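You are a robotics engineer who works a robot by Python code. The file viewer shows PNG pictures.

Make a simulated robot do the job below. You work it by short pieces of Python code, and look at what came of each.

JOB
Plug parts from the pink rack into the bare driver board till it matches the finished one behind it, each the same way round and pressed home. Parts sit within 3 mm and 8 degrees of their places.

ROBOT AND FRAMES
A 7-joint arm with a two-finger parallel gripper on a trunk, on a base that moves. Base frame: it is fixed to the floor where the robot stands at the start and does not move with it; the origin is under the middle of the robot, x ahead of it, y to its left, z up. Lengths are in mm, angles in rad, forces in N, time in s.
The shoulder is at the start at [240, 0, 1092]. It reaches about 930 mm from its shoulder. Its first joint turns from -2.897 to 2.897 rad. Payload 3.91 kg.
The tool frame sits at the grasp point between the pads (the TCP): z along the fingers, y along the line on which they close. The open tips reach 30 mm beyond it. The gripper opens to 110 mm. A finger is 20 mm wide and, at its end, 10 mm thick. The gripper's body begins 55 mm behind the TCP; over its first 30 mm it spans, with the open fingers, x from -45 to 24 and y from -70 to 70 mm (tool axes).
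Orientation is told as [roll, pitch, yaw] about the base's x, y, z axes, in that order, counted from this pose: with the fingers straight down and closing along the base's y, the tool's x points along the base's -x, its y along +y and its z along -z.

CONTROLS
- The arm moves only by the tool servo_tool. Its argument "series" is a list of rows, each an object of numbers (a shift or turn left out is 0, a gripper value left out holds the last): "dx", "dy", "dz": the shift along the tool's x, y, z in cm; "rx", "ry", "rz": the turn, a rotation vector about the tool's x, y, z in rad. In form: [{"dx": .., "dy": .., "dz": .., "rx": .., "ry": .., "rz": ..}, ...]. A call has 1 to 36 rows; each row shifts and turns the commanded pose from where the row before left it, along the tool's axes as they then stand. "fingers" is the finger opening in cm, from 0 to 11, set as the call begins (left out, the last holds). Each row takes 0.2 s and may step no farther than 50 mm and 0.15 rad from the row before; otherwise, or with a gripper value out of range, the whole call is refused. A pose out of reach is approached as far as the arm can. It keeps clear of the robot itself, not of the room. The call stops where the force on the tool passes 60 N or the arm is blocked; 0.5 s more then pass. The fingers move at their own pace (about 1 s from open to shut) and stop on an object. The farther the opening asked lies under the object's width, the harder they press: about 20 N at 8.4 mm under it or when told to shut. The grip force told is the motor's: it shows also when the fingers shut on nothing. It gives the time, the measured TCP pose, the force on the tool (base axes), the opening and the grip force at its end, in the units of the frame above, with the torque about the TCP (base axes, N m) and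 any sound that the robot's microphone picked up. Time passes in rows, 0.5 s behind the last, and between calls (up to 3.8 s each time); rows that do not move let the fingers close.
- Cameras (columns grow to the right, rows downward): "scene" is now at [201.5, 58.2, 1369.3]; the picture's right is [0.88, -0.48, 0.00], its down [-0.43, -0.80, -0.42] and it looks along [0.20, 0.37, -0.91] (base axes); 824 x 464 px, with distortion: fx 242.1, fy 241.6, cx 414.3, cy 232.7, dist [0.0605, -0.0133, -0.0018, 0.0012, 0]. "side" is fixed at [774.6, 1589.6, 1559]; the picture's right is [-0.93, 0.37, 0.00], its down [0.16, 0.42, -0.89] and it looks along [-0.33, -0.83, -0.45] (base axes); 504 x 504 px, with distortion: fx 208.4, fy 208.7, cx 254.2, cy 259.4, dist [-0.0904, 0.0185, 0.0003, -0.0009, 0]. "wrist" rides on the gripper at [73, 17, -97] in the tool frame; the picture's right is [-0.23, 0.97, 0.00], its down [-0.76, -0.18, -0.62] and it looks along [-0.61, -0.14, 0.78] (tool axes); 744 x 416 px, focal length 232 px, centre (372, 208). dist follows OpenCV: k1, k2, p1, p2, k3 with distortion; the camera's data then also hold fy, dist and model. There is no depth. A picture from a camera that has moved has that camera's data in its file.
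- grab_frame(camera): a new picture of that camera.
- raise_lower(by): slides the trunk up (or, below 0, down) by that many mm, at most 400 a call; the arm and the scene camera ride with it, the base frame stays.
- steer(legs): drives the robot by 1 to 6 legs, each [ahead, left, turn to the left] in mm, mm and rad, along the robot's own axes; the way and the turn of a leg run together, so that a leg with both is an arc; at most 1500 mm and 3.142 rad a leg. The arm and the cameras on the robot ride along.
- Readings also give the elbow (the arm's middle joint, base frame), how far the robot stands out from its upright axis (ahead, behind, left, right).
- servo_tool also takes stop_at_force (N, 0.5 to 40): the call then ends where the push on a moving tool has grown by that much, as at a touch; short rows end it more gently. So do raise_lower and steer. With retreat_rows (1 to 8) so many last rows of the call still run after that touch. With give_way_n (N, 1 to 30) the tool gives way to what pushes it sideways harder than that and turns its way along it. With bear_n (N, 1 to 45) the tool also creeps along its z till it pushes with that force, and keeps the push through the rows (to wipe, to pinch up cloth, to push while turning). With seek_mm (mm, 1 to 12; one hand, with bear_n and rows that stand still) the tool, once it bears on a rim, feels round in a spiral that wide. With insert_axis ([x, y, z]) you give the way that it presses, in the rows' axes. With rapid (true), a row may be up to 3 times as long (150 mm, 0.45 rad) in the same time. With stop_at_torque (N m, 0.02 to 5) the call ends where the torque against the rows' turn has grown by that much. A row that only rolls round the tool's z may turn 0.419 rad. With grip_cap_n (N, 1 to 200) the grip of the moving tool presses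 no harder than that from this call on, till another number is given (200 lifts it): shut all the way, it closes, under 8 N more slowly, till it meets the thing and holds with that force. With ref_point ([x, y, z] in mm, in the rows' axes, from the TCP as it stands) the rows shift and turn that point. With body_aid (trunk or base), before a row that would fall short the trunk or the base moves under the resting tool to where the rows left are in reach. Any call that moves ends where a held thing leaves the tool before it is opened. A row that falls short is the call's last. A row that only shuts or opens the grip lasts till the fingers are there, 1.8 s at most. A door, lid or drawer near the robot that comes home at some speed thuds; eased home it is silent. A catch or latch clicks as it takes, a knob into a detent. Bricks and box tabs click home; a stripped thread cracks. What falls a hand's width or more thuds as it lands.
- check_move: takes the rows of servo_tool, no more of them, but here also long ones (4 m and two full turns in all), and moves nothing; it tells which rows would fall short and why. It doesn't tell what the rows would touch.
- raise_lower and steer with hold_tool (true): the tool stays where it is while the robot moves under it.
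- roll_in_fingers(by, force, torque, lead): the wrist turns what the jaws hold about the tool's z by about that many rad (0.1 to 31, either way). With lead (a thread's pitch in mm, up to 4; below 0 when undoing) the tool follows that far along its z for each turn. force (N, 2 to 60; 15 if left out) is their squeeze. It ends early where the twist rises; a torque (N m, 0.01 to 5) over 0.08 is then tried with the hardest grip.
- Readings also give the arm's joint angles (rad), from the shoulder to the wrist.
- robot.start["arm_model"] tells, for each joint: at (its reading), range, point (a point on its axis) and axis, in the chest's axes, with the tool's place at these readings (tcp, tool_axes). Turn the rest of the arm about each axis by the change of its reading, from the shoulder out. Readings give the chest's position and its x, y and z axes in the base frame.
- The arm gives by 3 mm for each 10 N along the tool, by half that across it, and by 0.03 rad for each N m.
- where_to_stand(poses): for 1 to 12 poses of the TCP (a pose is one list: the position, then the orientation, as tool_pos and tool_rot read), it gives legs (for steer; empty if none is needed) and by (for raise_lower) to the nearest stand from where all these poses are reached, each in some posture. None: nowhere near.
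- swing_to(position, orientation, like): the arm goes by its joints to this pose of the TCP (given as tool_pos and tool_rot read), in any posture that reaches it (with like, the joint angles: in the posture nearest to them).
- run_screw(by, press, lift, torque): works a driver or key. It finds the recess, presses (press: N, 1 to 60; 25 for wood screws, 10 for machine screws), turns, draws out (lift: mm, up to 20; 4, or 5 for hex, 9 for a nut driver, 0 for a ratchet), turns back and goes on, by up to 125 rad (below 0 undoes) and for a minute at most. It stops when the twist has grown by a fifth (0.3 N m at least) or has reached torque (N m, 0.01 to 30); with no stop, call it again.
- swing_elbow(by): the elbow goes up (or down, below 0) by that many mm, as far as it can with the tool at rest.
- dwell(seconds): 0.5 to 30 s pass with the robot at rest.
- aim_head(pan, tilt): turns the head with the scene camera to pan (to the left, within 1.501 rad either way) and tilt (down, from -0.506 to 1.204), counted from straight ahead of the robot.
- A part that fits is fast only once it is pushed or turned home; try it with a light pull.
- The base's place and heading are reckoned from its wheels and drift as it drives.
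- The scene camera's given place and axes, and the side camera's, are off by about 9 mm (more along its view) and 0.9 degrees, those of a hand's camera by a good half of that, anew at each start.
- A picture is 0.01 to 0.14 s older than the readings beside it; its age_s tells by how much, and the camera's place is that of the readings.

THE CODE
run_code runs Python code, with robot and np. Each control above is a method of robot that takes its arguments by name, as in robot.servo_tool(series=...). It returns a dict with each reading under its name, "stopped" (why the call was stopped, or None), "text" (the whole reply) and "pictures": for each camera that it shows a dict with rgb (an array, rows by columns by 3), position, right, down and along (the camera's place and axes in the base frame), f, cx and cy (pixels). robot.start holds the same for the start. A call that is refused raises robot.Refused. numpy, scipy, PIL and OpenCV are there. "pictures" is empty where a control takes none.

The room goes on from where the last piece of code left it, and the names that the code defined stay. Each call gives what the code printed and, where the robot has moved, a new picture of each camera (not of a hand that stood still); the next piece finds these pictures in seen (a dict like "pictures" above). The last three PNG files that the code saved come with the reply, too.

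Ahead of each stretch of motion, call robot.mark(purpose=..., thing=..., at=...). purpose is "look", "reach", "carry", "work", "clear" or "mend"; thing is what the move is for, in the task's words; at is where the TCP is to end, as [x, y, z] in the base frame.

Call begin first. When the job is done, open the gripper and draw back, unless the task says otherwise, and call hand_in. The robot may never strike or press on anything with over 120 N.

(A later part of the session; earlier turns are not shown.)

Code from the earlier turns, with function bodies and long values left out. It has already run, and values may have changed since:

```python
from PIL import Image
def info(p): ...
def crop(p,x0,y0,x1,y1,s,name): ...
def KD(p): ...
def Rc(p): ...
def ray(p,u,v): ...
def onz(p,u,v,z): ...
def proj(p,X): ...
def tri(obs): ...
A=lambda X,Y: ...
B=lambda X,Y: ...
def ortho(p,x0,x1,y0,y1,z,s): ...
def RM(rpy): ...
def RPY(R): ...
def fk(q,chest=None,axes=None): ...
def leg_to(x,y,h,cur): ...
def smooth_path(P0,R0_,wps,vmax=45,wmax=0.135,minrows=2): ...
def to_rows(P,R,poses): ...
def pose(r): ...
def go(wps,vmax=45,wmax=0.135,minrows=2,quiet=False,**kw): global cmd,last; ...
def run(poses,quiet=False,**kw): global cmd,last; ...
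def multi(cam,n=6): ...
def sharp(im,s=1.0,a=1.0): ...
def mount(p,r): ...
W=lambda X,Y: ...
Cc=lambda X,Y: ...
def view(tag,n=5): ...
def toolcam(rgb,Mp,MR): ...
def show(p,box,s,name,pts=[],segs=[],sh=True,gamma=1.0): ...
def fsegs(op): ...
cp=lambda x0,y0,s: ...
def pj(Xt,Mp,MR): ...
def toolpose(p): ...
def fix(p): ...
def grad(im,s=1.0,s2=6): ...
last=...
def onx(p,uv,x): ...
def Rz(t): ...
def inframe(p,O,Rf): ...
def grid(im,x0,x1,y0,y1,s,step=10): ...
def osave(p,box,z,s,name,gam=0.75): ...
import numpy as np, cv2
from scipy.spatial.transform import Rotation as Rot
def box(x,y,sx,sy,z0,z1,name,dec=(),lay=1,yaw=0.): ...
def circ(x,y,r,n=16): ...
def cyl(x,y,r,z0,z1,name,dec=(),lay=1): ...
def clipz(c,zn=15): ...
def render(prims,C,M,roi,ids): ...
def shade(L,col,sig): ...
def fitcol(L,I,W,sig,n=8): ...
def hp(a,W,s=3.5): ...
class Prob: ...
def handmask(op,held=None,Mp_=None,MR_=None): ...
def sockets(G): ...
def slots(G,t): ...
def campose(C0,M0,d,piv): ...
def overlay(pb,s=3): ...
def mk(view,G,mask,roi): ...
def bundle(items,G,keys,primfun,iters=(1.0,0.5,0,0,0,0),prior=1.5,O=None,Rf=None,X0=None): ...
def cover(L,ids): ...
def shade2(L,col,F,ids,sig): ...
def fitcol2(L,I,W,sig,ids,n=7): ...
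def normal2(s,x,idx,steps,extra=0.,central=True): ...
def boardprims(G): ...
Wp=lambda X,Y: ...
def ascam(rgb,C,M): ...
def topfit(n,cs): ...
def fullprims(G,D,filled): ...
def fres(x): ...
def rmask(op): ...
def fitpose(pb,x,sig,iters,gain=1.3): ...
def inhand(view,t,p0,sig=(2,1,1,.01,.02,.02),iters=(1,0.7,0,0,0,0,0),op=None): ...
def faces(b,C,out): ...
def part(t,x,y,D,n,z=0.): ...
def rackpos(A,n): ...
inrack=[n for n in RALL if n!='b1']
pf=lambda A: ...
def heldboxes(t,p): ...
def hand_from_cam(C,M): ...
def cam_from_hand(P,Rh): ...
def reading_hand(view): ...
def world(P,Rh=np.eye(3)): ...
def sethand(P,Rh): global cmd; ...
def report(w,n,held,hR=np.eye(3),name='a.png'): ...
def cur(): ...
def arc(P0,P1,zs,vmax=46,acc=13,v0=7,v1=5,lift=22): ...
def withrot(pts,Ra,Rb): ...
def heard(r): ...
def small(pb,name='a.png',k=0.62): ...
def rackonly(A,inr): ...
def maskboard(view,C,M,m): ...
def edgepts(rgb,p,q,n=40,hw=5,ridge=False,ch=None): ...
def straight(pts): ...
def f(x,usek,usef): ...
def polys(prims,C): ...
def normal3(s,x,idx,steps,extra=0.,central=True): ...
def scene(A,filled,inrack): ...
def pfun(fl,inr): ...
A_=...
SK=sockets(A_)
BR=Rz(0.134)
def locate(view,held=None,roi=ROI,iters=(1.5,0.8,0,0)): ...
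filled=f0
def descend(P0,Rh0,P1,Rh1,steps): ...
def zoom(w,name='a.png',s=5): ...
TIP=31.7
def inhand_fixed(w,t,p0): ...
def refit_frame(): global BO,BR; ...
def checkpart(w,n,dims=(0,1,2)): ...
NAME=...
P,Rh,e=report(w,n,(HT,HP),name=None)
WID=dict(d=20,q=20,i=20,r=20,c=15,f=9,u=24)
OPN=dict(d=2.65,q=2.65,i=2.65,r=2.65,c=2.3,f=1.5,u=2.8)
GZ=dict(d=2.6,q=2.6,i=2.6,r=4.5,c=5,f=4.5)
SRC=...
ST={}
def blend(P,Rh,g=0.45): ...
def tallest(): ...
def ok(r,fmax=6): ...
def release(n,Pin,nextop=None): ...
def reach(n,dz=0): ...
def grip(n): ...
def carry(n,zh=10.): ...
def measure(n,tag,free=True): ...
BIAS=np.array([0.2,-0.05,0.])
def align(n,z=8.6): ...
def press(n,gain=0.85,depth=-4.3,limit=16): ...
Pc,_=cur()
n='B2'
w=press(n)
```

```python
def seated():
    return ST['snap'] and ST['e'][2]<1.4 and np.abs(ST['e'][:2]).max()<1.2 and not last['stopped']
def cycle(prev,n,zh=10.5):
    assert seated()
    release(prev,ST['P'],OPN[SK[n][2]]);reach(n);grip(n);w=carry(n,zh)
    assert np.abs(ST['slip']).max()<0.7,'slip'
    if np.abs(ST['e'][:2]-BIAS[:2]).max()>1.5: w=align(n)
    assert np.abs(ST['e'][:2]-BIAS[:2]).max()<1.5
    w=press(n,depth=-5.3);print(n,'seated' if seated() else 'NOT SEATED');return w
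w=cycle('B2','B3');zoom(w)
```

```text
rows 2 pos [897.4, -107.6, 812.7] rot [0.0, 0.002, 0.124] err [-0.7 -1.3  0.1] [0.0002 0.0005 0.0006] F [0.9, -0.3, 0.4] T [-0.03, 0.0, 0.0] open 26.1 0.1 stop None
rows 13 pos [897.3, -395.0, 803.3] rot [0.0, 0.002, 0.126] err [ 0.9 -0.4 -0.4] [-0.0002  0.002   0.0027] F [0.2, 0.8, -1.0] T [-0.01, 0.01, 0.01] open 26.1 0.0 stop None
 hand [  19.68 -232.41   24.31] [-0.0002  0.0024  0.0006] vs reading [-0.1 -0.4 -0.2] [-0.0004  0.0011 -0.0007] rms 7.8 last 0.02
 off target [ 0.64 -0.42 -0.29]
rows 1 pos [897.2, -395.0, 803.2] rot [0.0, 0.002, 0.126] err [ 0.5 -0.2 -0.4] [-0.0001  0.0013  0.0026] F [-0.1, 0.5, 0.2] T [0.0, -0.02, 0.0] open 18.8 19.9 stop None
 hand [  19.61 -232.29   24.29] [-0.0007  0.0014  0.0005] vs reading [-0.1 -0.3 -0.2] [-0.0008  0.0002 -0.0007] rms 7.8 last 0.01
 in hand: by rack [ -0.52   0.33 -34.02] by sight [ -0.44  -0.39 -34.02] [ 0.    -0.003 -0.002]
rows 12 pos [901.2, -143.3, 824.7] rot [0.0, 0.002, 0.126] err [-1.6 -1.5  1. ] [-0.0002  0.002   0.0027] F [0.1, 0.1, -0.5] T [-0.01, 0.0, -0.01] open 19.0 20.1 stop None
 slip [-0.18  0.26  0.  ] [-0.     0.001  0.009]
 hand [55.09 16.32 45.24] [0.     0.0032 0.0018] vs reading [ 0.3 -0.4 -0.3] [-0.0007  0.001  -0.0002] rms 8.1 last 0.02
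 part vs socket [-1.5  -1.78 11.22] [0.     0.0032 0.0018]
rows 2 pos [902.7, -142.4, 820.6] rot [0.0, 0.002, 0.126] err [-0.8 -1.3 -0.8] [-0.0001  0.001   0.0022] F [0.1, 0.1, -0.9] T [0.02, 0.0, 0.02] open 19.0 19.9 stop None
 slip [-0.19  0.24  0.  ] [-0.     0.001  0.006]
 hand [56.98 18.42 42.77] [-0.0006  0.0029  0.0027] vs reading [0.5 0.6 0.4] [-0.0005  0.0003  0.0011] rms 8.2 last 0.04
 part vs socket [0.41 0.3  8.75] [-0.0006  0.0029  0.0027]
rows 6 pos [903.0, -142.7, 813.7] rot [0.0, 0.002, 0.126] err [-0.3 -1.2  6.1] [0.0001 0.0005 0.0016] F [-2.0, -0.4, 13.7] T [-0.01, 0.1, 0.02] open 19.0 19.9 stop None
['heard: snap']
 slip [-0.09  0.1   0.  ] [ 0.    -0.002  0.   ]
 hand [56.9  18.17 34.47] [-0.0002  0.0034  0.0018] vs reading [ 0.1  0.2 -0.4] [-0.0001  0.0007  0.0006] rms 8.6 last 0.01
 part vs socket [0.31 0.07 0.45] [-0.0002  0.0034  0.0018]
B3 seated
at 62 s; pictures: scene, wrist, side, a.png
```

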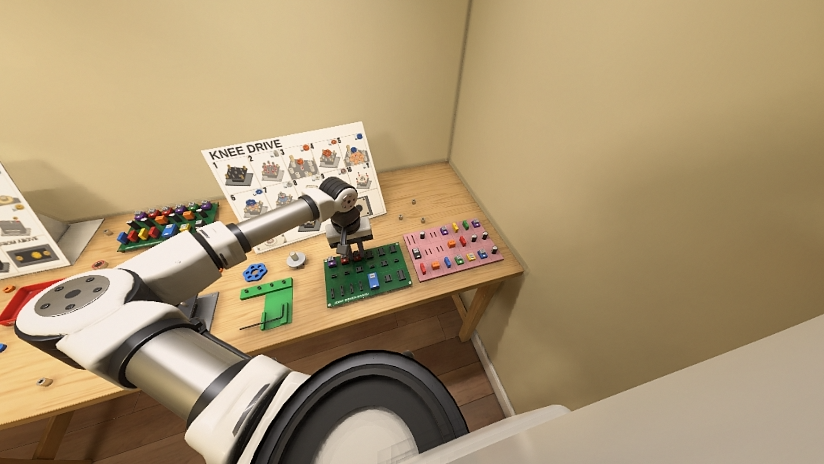

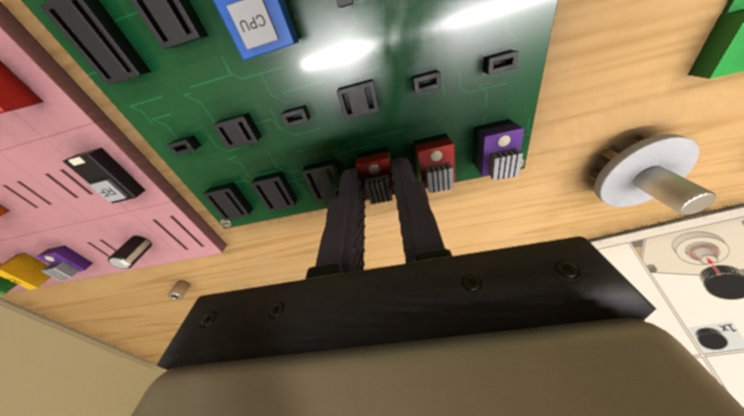

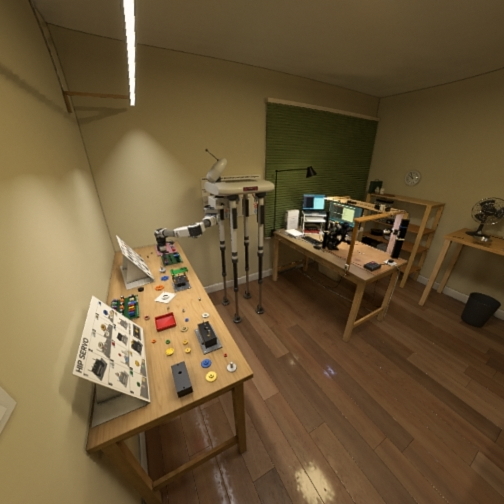

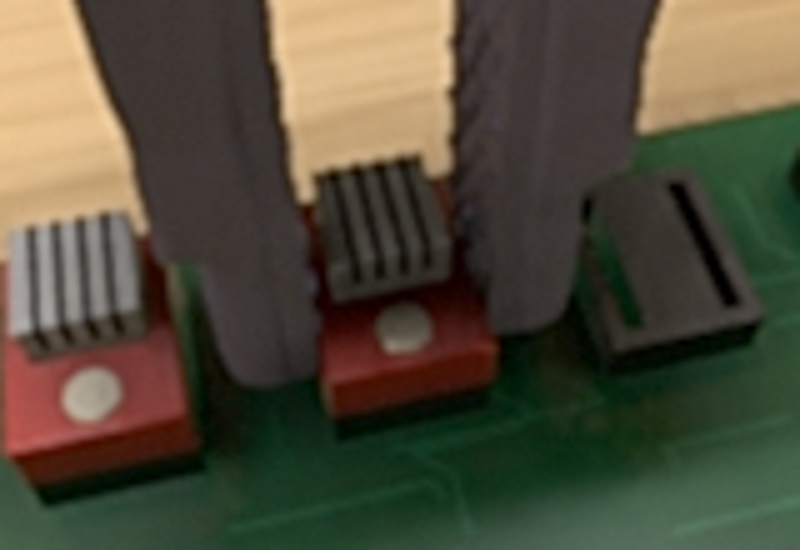

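```python
BIAS=np.array([0.28,0.,0.])
def align(n,z=8.8):
    Pc,Rc_=cur();e=ST['e']-BIAS;d=np.r_[-0.75*e[:2],min(0,z-e[2])]
    r=run([world(Pc+d*[.7,.7,.4],Rc_),world(Pc+d,Rc_)],quiet=True);ok(r);return measure(n,'_hover2')
w=cycle('B3','B4');zoom(w,s=4)
```

```text
rows 2 pos [902.9, -142.5, 813.7] rot [0.0, 0.002, 0.126] err [-0.4 -0.9 -0.2] [0.0001 0.0005 0.0016] F [0.1, 0.0, -0.8] T [0.01, -0.02, 0.02] open 25.9 0.1 stop None
rows 13 pos [960.0, -425.1, 801.7] rot [0.002, -0.004, 0.124] err [-0.6 -0.1 -2. ] [ 0.0025 -0.0037  0.0007] F [-0.7, 0.3, 0.7] T [-0.02, -0.01, 0.01] open 25.9 0.1 stop None
 hand [  78.88 -269.03   23.5 ] [-0.001  -0.0078  0.0013] vs reading [-0.1  0.3  0.1] [-0.002  -0.0032  0.0003] rms 9.1 last 0.02
 off target [-0.13  1.   -1.1 ]
rows 2 pos [960.7, -423.7, 803.2] rot [0.0, -0.004, 0.124] err [ 0.1  1.6 -0.9] [ 0.0005 -0.0016  0.0004] F [0.1, -0.3, 0.9] T [0.01, 0.01, 0.03] open 19.3 19.7 stop None
 hand [  78.67 -269.83   24.35] [-0.0014 -0.0029  0.0008] vs reading [-0.5 -0.5 -0.2] [-0.0018  0.0005  0.0005] rms 10.0 last 0.03
 in hand: by rack [  0.24  -0.15 -34.08] by sight [  0.25  -0.34 -34.08] [-0.     0.003 -0.001]
rows 12 pos [906.4, -178.8, 824.2] rot [0.0, -0.004, 0.124] err [-0.1 -1.2  0.5] [ 0.0005 -0.004   0.0007] F [0.0, 0.0, 0.0] T [0.0, 0.01, -0.03] open 19.2 19.7 stop None
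 slip [ 0.02  0.2  -0.  ] [-0.     0.003  0.006]
 hand [ 55.49 -17.94  45.02] [ 0.0001 -0.0037  0.0025] vs reading [-0.1  0.7 -0.7] [-0.0001  0.      0.0016] rms 8.7 last 0.01
 part vs socket [-0.14 -0.03 10.94] [ 0.0001 -0.0037  0.0025]
rows 6 pos [906.3, -179.1, 813.0] rot [0.002, -0.004, 0.124] err [-0.5 -1.5  5.3] [ 0.0023 -0.0026  0.    ] F [-2.9, 0.5, 12.5] T [0.06, 0.14, 0.03] open 19.2 19.9 stop None
['heard: snap']
 slip [ 0.11  0.12 -0.  ] [-0.    -0.     0.001]
 hand [ 56.11 -17.99  34.26] [ 0.0023 -0.0022  0.0014] vs reading [ 0.6  0.4 -0.1] [-0.      0.0019  0.0008] rms 9.3 last 0.03
 part vs socket [ 0.43 -0.01  0.18] [ 0.0023 -0.0022  0.0014]
B4 seated
at 71 s; pictures: scene, wrist, side, a.png
```

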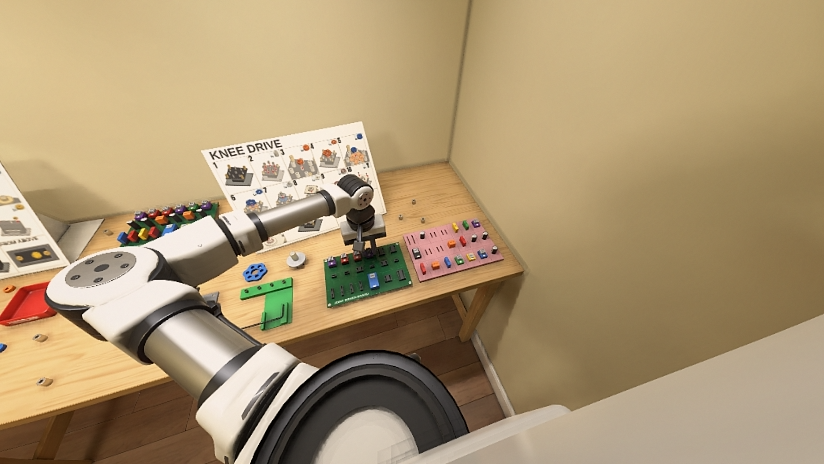

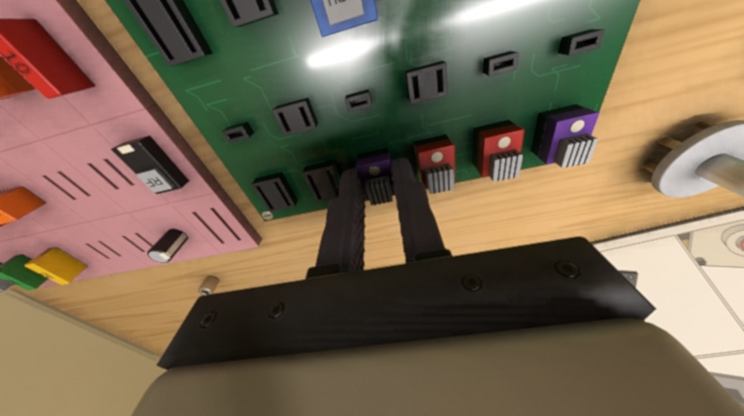

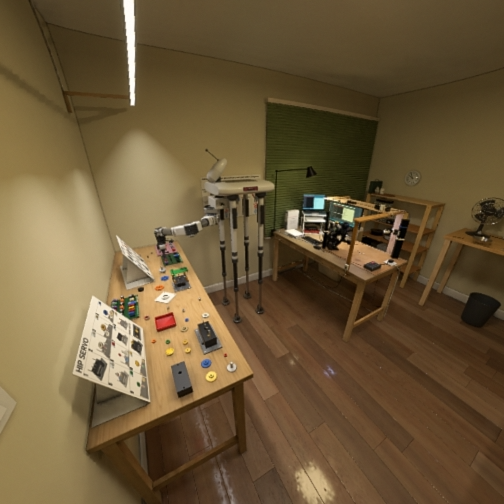

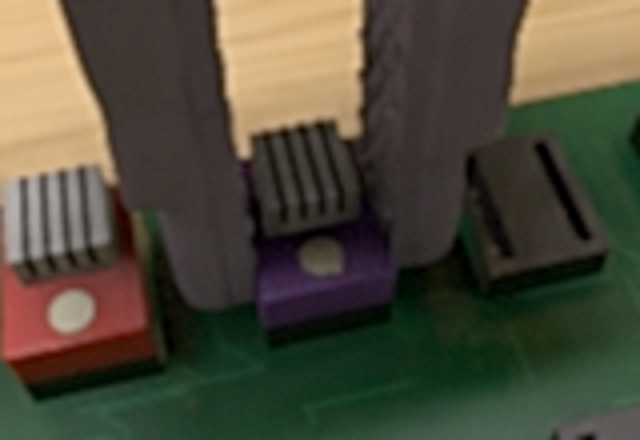

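```python
SC={}
_grip=grip
def grip(n):
    w=_grip(n);s=multi('scene',3);s['r']=last;SC[n]=s;return w
w=cycle('B4','B5')
s=SC['B5'];q=s['r']['joint angles'];Pf,Rf,pts=fk(q,s['r']['chest position'],s['r']['chest axes'])
pts=pts+np.array(s['r']['tool_pos'])-Pf
fa=pts[5]-pts[4];fa/=np.linalg.norm(fa);ax=np.cross(fa,[0,0,1]);ax/=np.linalg.norm(ax);print('forearm dir in board frame',(BR.T@fa).round(2))
segs=[]
for h in(-42,42):
    c=[pts[5]+h*ax+36*(np.cos(t)*fa+np.sin(t)*np.cross(ax,fa)) for t in np.linspace(0,2*np.pi,25)];segs+=list(zip(c[:-1],c[1:]))
Pt,Rt=pose(s['r']);c=[Pt+Rt@[x,y,-56] for x,y in[(24,53),(24,-53),(-24,-53),(-24,53),(24,53)]];segs+=list(zip(c[:-1],c[1:]))
u,v=proj(s,pts[5])[0].astype(int);_=show(s,(u-50,v-35,u+50,v+75),9,'a.png',segs=segs,sh=False)
```

```text
rows 2 pos [908.8, -178.2, 813.4] rot [0.003, -0.004, 0.123] err [ 2.  -0.6 -0.3] [ 0.0033 -0.0025 -0.001 ] F [0.3, 0.5, 0.9] T [-0.02, 0.01, -0.02] open 26.0 0.2 stop None
rows 12 pos [841.7, -439.0, 801.4] rot [0.003, -0.004, 0.124] err [ 0.2  0.7 -2.3] [ 0.0035 -0.0036  0.0008] F [0.5, 0.0, -0.1] T [0.0, -0.01, 0.03] open 26.0 0.0 stop None
 hand [ -40.29 -269.51   22.87] [ 0.0004 -0.0053 -0.0005] vs reading [-0.3  0.1  0.2] [-0.0024 -0.0012 -0.0009] rms 6.5 last 0.01
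 off target [ 0.7   0.43 -1.73]
rows 2 pos [843.0, -439.9, 803.4] rot [0.002, -0.004, 0.123] err [ 1.2 -0.5 -0.9] [ 0.0022 -0.0022 -0.0001] F [0.0, 0.2, 0.1] T [0.0, 0.02, -0.01] open 19.0 19.7 stop None
 hand [ -40.01 -269.55   24.42] [ 0.001  -0.0046  0.0001] vs reading [ 0.1  0.7 -0.6] [-0.0011 -0.0007  0.0004] rms 6.6 last 0.02
 in hand: by rack [ -1.13  -0.43 -34.15] by sight [ -1.02  -0.2  -34.15] [-0.     0.002  0.001]
rows 12 pos [914.3, -211.6, 824.6] rot [0.004, 0.003, 0.122] err [2.  1.6 0.8] [ 0.0036  0.0035 -0.0013] F [-0.6, -0.6, 0.4] T [-0.03, 0.0, 0.03] open 19.1 20.5 stop None
 slip [-0.11  0.13  0.  ] [-0.     0.001  0.005]
 hand [ 57.64 -53.55  45.49] [0.0035 0.0039 0.0012] vs reading [-0.7 -1.2 -0.2] [-0.0006  0.0015  0.002 ] rms 10.7 last 0.02
 part vs socket [ 0.43  0.47 11.35] [0.0035 0.0039 0.0012]
rows 6 pos [912.1, -213.8, 813.0] rot [0.004, 0.002, 0.122] err [-0.3 -0.4  5.5] [ 0.0028  0.0012 -0.0016] F [0.0, 1.6, 3.4] T [0.05, -0.04, -0.04] open 19.1 19.8 stop stopped in row 6: the force on the tool changed by as much as was asked; the commanded pose now lies on the row's line, as far along as the tool got
['heard: snap']
 slip [-0.1   0.09  0.  ] [ 0.    -0.001  0.002]
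 hand [ 57.04 -54.03  34.64] [0.0028 0.0023 0.0011] vs reading [-0.1 -0.1  0.6] [-0.0008  0.0004  0.0012] rms 10.9 last 0.03
 part vs socket [-0.11 -0.03  0.49] [0.0028 0.0023 0.0011]
B5 NOT SEATED
forearm dir in board frame [-0.1  -0.97 -0.2 ]
at 80 s; pictures: scene, wrist, side, a.png
```

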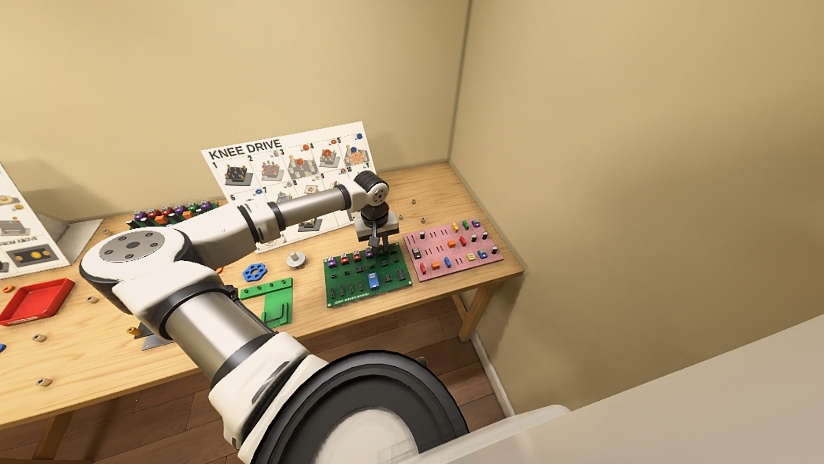

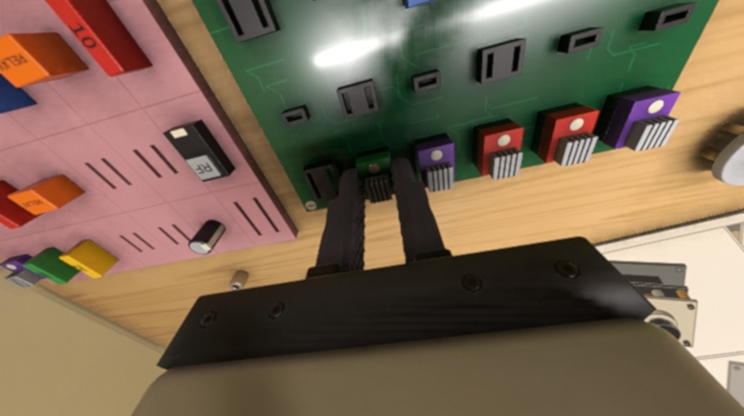

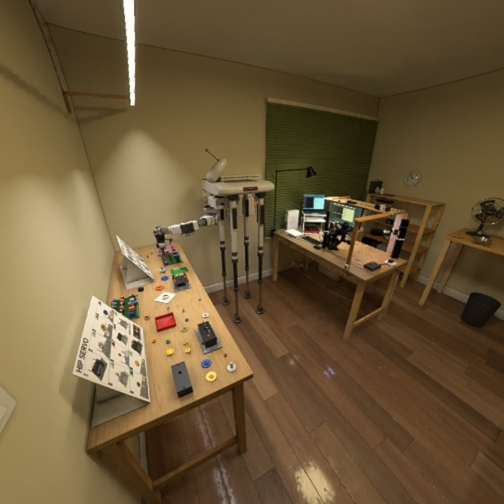

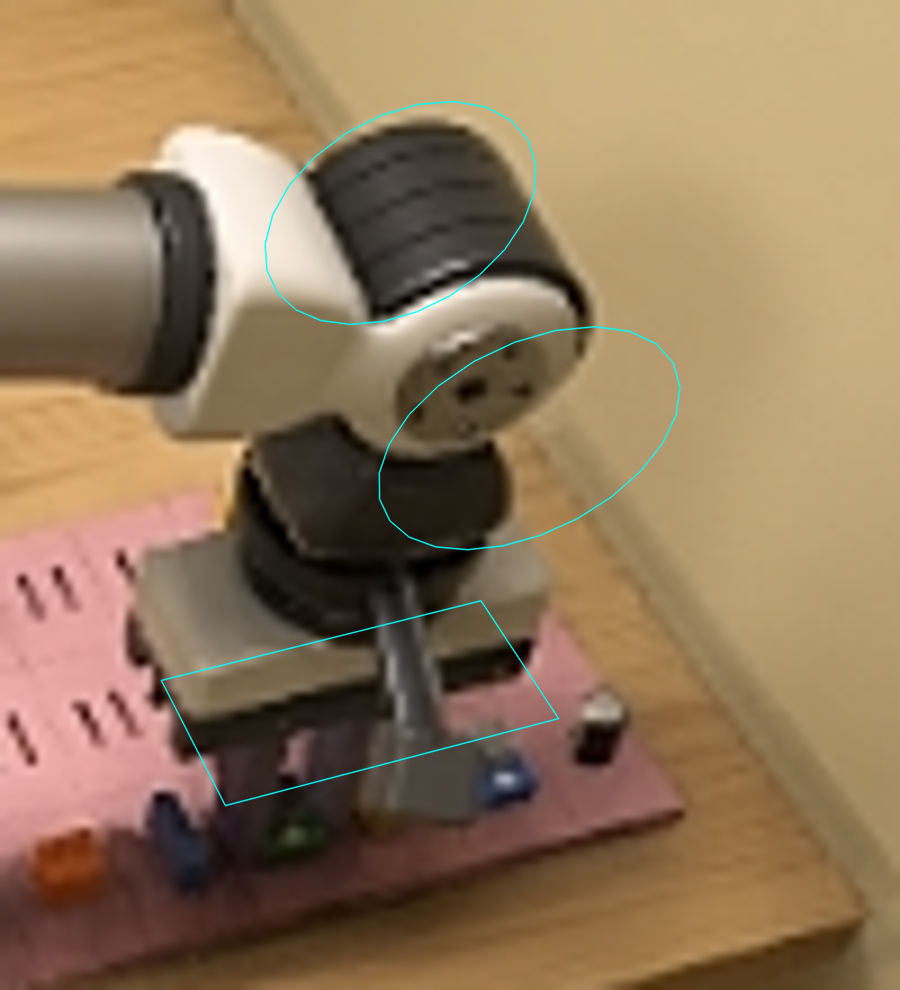

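```python
def seated():
    return ST['snap'] and ST['e'][2]<1.4 and np.abs(ST['e'][:2]).max()<1.2
_press=press
def press(n,gain=0.8,depth=-4.8,limit=18):
    Pc,Rc_=cur();w=_press(n,gain,depth,limit)
    if last['stopped']: sethand(ST['P']-[0,0,0.3*max(0,last['wrist_force'][2])],Rc_)
    return w
sethand(ST['P']-[0,0,1.0],Rot.from_rotvec([0.001,0.001,0.0005]).as_matrix())
def cycle(prev,n,zh=10.):
    assert seated()
    release(prev,ST['P'],OPN[SK[n][2]]);reach(n);grip(n);w=carry(n,zh)
    assert np.abs(ST['slip']).max()<0.7,'slip'
    if np.abs(ST['e'][:2]-BIAS[:2]).max()>1.5: w=align(n)
    assert np.abs(ST['e'][:2]-BIAS[:2]).max()<1.5
    w=press(n);print(n,'seated' if seated() else 'NOT SEATED');return w
GZ.update(d=3.8,q=3.8,i=3.8)
n='B6';release('B5',ST['P'],OPN['d']);w=reach(n);zoom(w,s=4)
```

```text
rows 2 pos [912.0, -213.8, 813.0] rot [0.004, 0.002, 0.122] err [-0.2 -0.5 -1.1] [ 0.0029  0.0014 -0.0018] F [0.4, -0.4, 0.7] T [0.01, 0.01, -0.01] open 26.4 0.0 stop None
rows 14 pos [974.7, -539.8, 803.8] rot [0.004, 0.002, 0.122] err [ 0.2 -1.7 -0.5] [ 0.0037  0.0025 -0.0013] F [-0.8, -0.8, 0.0] T [0.01, -0.01, -0.02] open 26.4 0.0 stop None
 hand [  78.72 -384.68   24.56] [ 0.0005 -0.0024  0.0005] vs reading [-0.5  0.4 -0.1] [-0.0042 -0.005   0.0013] rms 7.0 last 0.02
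 off target [-0.2  -0.65 -0.64]
at 84 s; pictures: scene, wrist, side, a.png
```

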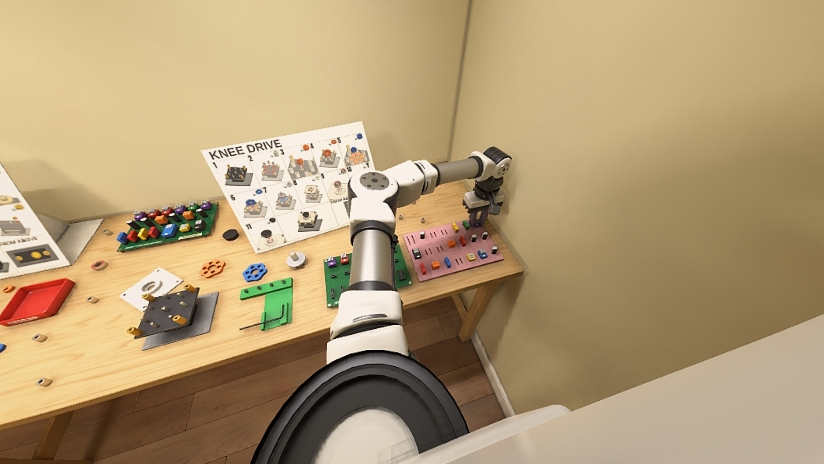

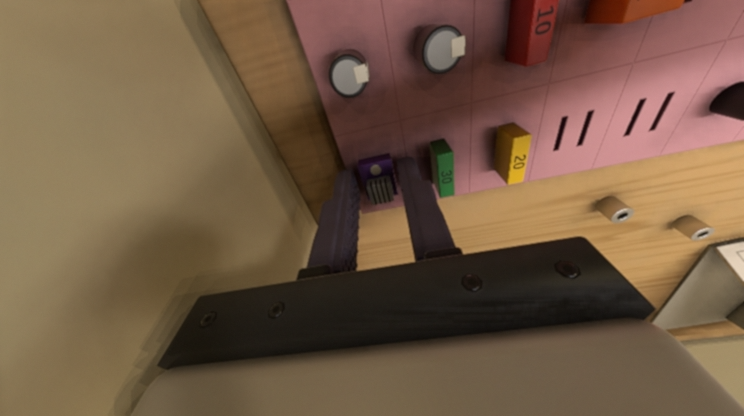

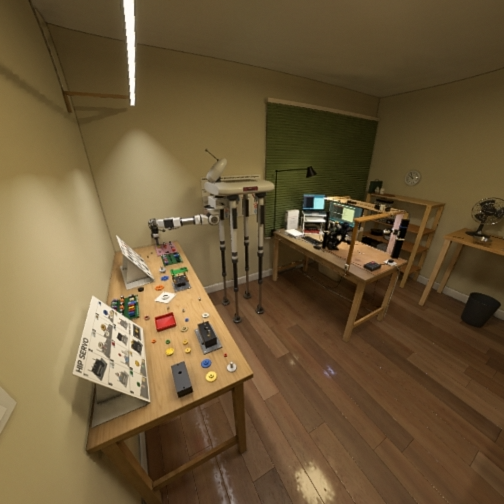

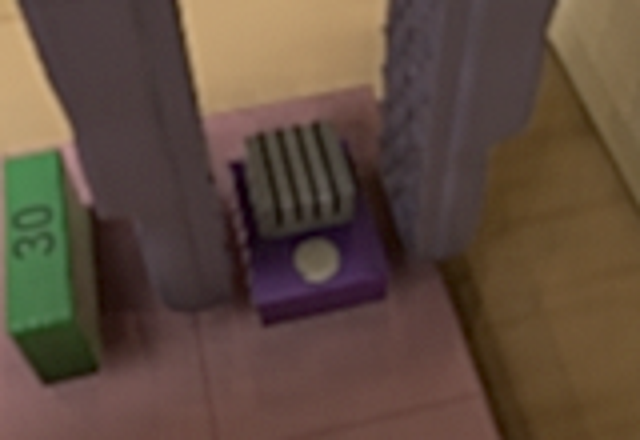

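```python
def finish(n,zh=10.):
    w=carry(n,zh)
    assert np.abs(ST['slip']).max()<0.7,'slip'
    if np.abs(ST['e'][:2]-BIAS[:2]).max()>1.5: w=align(n)
    assert np.abs(ST['e'][:2]-BIAS[:2]).max()<1.5
    w=press(n);print(n,'seated' if seated() else 'NOT SEATED');return w
grip(n);w=finish(n);zoom(w,s=4)
```

```text
rows 2 pos [974.8, -539.3, 804.3] rot [0.004, 0.002, 0.122] err [ 0.4 -1.4  0.3] [ 0.0035  0.0032 -0.0014] F [0.4, 0.3, 0.5] T [0.03, 0.0, 0.0] open 19.0 19.8 stop None
 hand [  78.76 -384.31   24.91] [ 0.0007 -0.0024 -0.    ] vs reading [-0.4  0.3  0.4] [-0.0035 -0.0042  0.0006] rms 7.0 last 0.02
 in hand: by rack [  0.07   0.25 -34.64] by sight [ -0.06  -0.34 -34.64] [ 0.    -0.003 -0.005]
rows 13 pos [915.7, -248.7, 823.4] rot [0.006, 0.002, 0.122] err [ 0.1  0.4 -0.4] [ 0.0057  0.0027 -0.0013] F [0.0, -0.2, -0.9] T [-0.01, 0.01, 0.02] open 19.0 20.4 stop None
 slip [ 0.1   0.32 -0.  ] [0.    0.001 0.006]
 hand [ 56.51 -89.96  44.83] [0.0033 0.0038 0.0006] vs reading [-0.  -0.2  0.3] [-0.0017  0.0019  0.0016] rms 10.6 last 0.01
 part vs socket [ 0.39  0.05 10.19] [0.0033 0.0038 0.0006]
rows 6 pos [915.9, -249.1, 812.9] rot [0.005, -0.001, 0.121] err [0.1 0.  4. ] [ 0.0042 -0.0016 -0.0024] F [0.3, -0.2, 10.2] T [0.06, -0.02, -0.03] open 19.0 20.0 stop None
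['heard: snap']
 slip [ 0.18  0.19 -0.  ] [-0.    -0.001  0.004]
 hand [ 55.95 -89.8   35.28] [ 0.0017 -0.0007  0.0008] vs reading [-0.  -0.7  0.7] [-0.0015  0.0009  0.001 ] rms 10.9 last 0.04
 part vs socket [-0.02  0.16  0.63] [ 0.0017 -0.0007  0.0008]
B6 seated
at 90 s; pictures: scene, wrist, side, a.png
```

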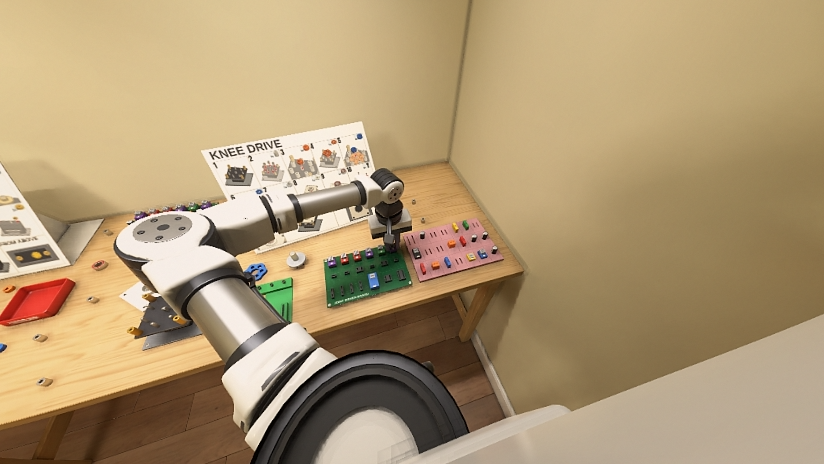

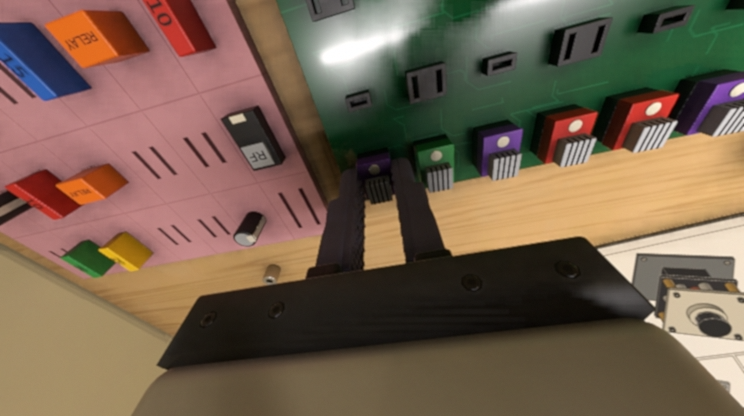

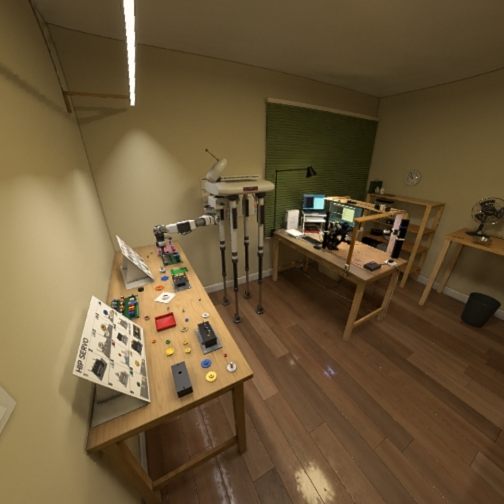

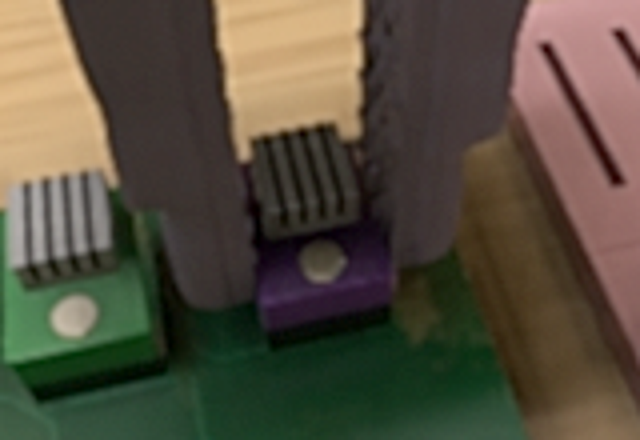

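```python
assert seated()
n='M1';release('B6',ST['P'],OPN['c']);reach(n);w=grip(n)
im=(255*(sharp(w['rgb'])/255.)**0.7).astype(np.uint8)[130:232,335:420][::-1,::-1]
Image.fromarray(np.hstack([cv2.resize(im,(510,612),interpolation=cv2.INTER_CUBIC),cv2.resize(overlay(ST['pb']),(510,612))])).save('a.png')
```

```text
rows 5 pos [914.5, -248.2, 834.7] rot [0.003, -0.001, 0.121] err [-1.2  0.8  0.8] [ 0.0023 -0.0019 -0.0024] F [0.5, -0.1, 0.5] T [-0.02, 0.06, -0.01] open 26.0 0.1 stop None
rows 8 pos [950.4, -349.6, 805.5] rot [0.005, -0.001, 0.123] err [-0.9 -0.  -0. ] [ 0.0051 -0.0004 -0.0003] F [0.1, -0.8, 0.3] T [0.01, 0.0, 0.01] open 23.1 0.2 stop None
 hand [  78.57 -192.11   26.22] [0.0007 0.0007 0.0003] vs reading [ 0.4  0.6 -0.4] [-0.0029  0.0029  0.0002] rms 10.9 last 0.03
 off target [-0.5   1.92 -0.18]
rows 2 pos [950.8, -350.0, 805.2] rot [0.005, -0.001, 0.123] err [-0.4  0.3 -0.2] [ 0.0049 -0.0006 -0.0003] F [0.7, 0.6, 0.4] T [-0.01, 0.01, 0.03] open 15.2 20.2 stop None
 hand [  78.82 -194.55   25.92] [0.0016 0.0006 0.0007] vs reading [-0.2  0.  -0. ] [-0.0031  0.0022  0.001 ] rms 10.9 last 0.01
 in hand: by rack [  0.27   0.45 -35.66] by sight [ -0.23  -0.28 -35.65] [ 0.     0.01  -0.001]
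at 94 s; pictures: scene, wrist, side, a.png
```

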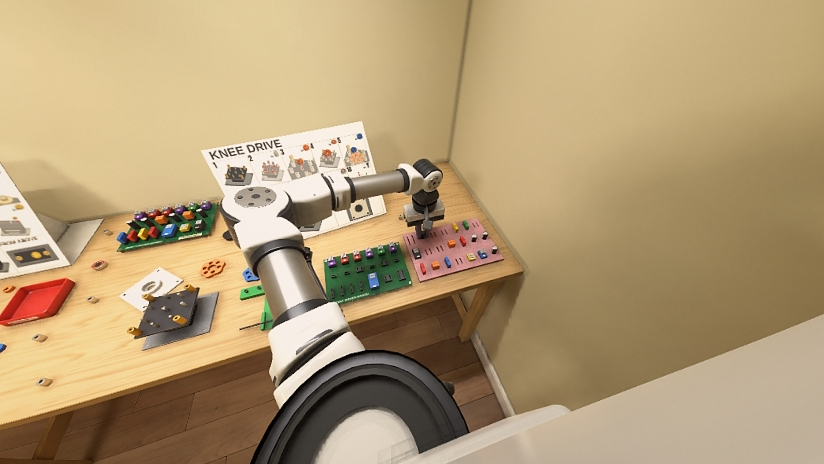

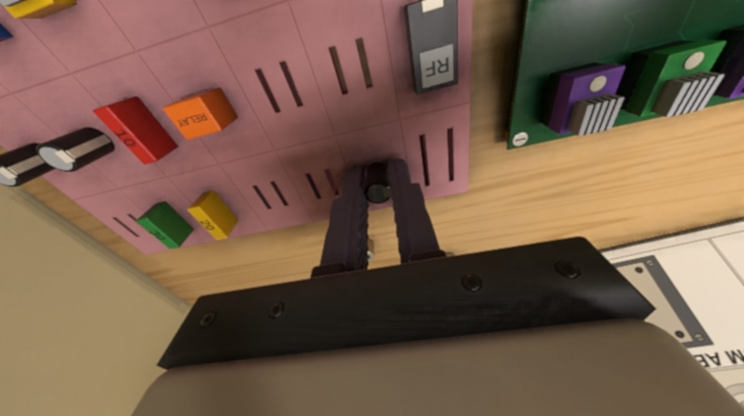

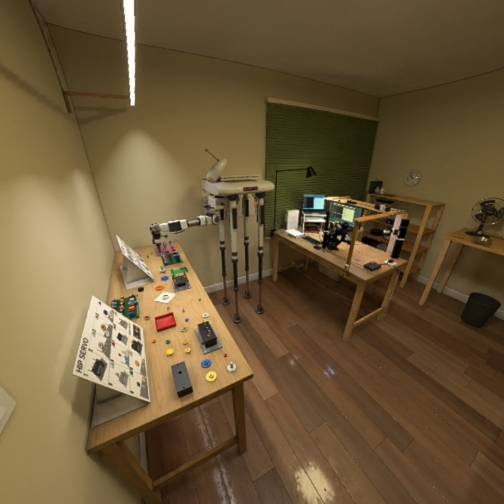

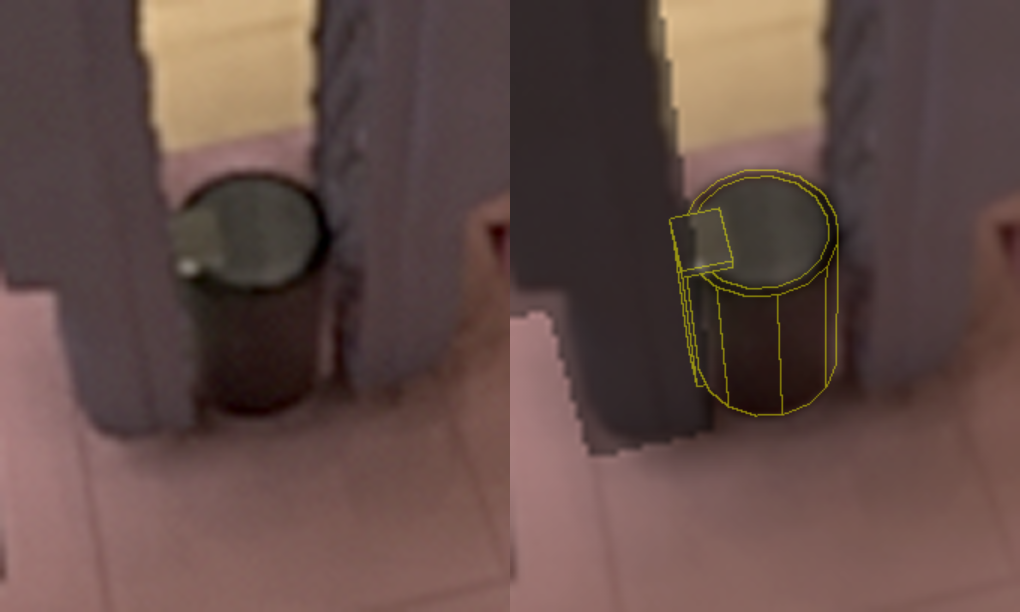

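```python
ST['HP'][1]=-0.1
_grip2=grip
def grip(n):
    w=_grip(n);ST['HP'][1]=-0.1;return w
BIAS=np.array([0.15,0.,0.])
w=finish(n);zoom(w,s=5)
```

```text
rows 13 pos [850.2, -78.2, 825.8] rot [0.005, -0.001, 0.121] err [ 0.3 -2.4  1. ] [ 0.0051 -0.0004 -0.0023] F [0.4, -0.1, -0.6] T [-0.01, 0.02, -0.04] open 14.5 20.3 stop None
 slip [ 0.38  0.17 -0.01] [ 0.    -0.002  0.   ]
 hand [11.94 89.88 45.96] [-0.0016  0.0023  0.0015] vs reading [ 0.   0.8 -0.1] [-0.006   0.0041  0.0025] rms 10.1 last 0.03
 part vs socket [-0.22 -0.28 10.3 ] [-0.0016  0.0023  0.0015]
rows 6 pos [849.6, -77.2, 814.9] rot [0.006, 0.001, 0.123] err [-0.5 -1.5  5.1] [ 0.0064  0.0011 -0.0007] F [-3.2, 1.3, 12.4] T [0.03, 0.15, -0.01] open 14.5 20.0 stop None
['heard: snap']
 slip [ 0.33  0.16 -0.01] [-0.     0.001  0.   ]
 hand [11.85 89.69 35.81] [0.001  0.0056 0.0021] vs reading [ 0.7  0.9 -0.5] [-0.0045  0.0044  0.0022] rms 11.0 last 0.02
 part vs socket [-0.43 -0.38  0.15] [0.001  0.0056 0.0021]
M1 seated
at 98 s; pictures: scene, wrist, side, a.png
```

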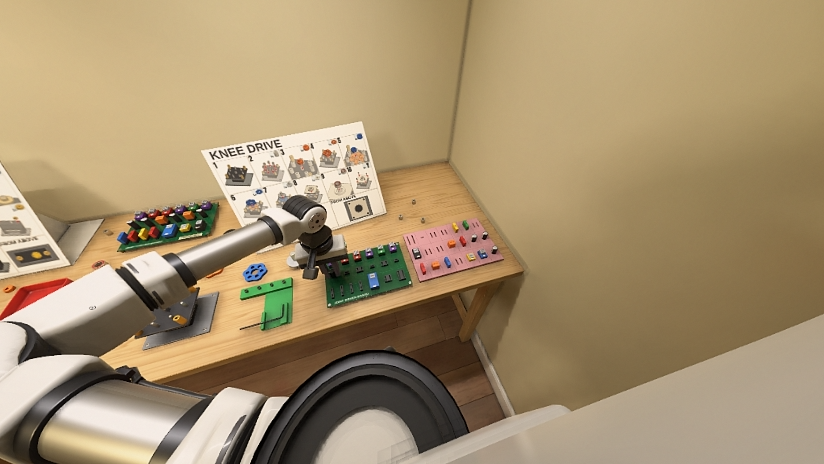

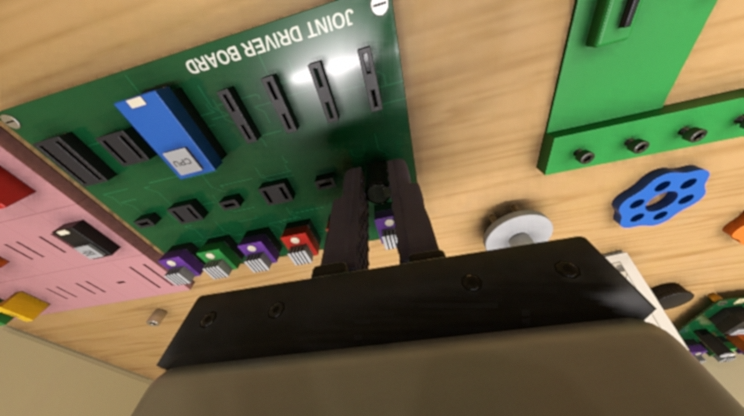

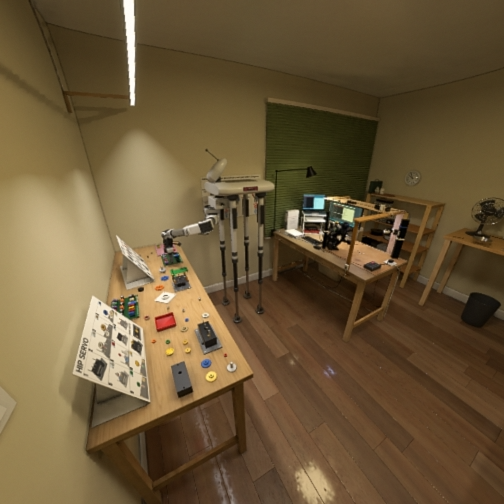

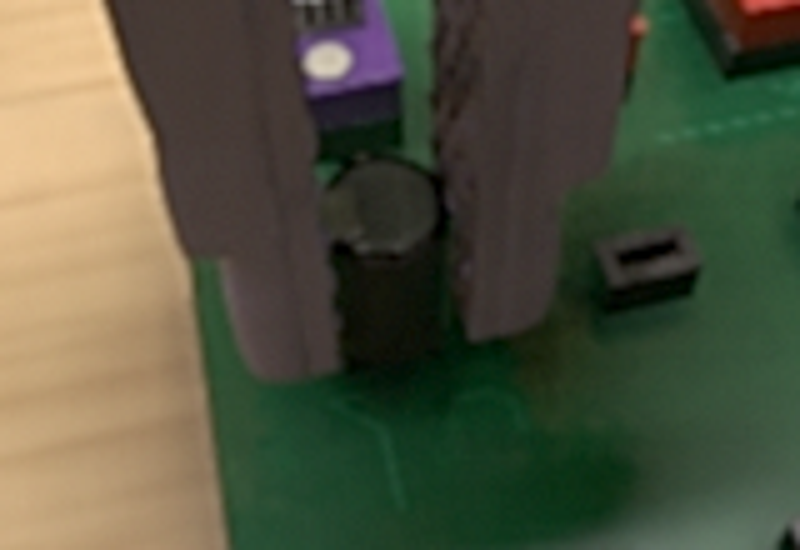

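```python
_measure=measure
def measure(n,tag,free=True):
    w=_measure(n,tag,free);ST['e']=ST['e']+[0.6*ST['slip'][0],0,0];return w
def cycle(prev,n,zh=10.):
    assert seated()
    release(prev,ST['P'],OPN[SK[n][2]]);reach(n);grip(n);return finish(n,zh)
w=cycle('M1','M2');print('M1',checkpart(w,'M1')[0].round(2));zoom(w,s=5)
```

```text
rows 2 pos [851.1, -77.9, 815.0] rot [-0.003, 0.003, 0.123] err [ 1.2 -1.9 -0.2] [-0.0028  0.002  -0.0007] F [-0.2, -0.3, -0.1] T [0.02, 0.01, -0.02] open 22.7 0.1 stop None
rows 16 pos [910.2, -509.4, 804.4] rot [0.0, 0.0, 0.125] err [-0.1 -1.6 -1.1] [0.     0.     0.0017] F [-0.3, 1.0, 0.1] T [0.02, -0.01, -0.01] open 22.7 0.1 stop None
 hand [  18.76 -347.82   25.81] [-0.003  -0.0018  0.0018] vs reading [0.3 0.2 0.6] [-0.0027 -0.001   0.0004] rms 8.6 last 0.03
 off target [-0.19 -1.84 -0.59]
rows 2 pos [911.8, -507.9, 804.2] rot [0.0, 0.0, 0.125] err [ 1.6 -0.8 -1.1] [0.0008 0.0007 0.0012] F [0.3, -0.1, 0.1] T [0.0, -0.02, 0.0] open 14.6 20.1 stop None
 hand [  19.35 -345.9    25.89] [-0.0032 -0.0013  0.0017] vs reading [-0.4  0.1  0.2] [-0.0028 -0.0008 -0.0002] rms 8.4 last 0.03
 in hand: by rack [-4.400e-01  3.000e-02 -3.563e+01] by sight [ -0.81  -0.23 -35.62] [ 0.    0.01 -0.  ]
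rows 16 pos [855.2, -112.3, 825.2] rot [0.0, 0.0, 0.125] err [ 0.2 -0.8  0.4] [0.     0.     0.0017] F [-0.2, 0.0, 0.3] T [-0.02, 0.01, -0.01] open 14.6 19.4 stop None
 slip [ 0.6   0.19 -0.  ] [ 0.     0.    -0.001]
 hand [13.07 54.22 46.36] [-0.0039  0.0039  0.0024] vs reading [ 0.2  0.5 -0.1] [-0.0031  0.0038  0.0001] rms 10.0 last 0.02
 part vs socket [ 0.21 -0.02 10.73] [-0.0039  0.0039  0.0024]
rows 6 pos [855.3, -111.9, 815.1] rot [0.0, -0.002, 0.125] err [ 0.5 -0.5  5.5] [ 0.0015 -0.003   0.001 ] F [-1.7, 0.4, 12.1] T [-0.05, 0.06, -0.01] open 14.6 19.9 stop None
['heard: snap']
 slip [ 0.61  0.19 -0.  ] [ 0.     0.    -0.001]
 hand [12.55 54.37 35.64] [-0.0034  0.0017  0.0024] vs reading [-0.3  0.3 -0.6] [-0.0037  0.0045  0.0003] rms 10.5 last 0.03
 part vs socket [-0.23  0.14  0.02] [-0.0034  0.0017  0.0024]
M2 seated
M1 [ 0.5  -0.03  0.02]
at 109 s; pictures: scene, wrist, side, a.png
```

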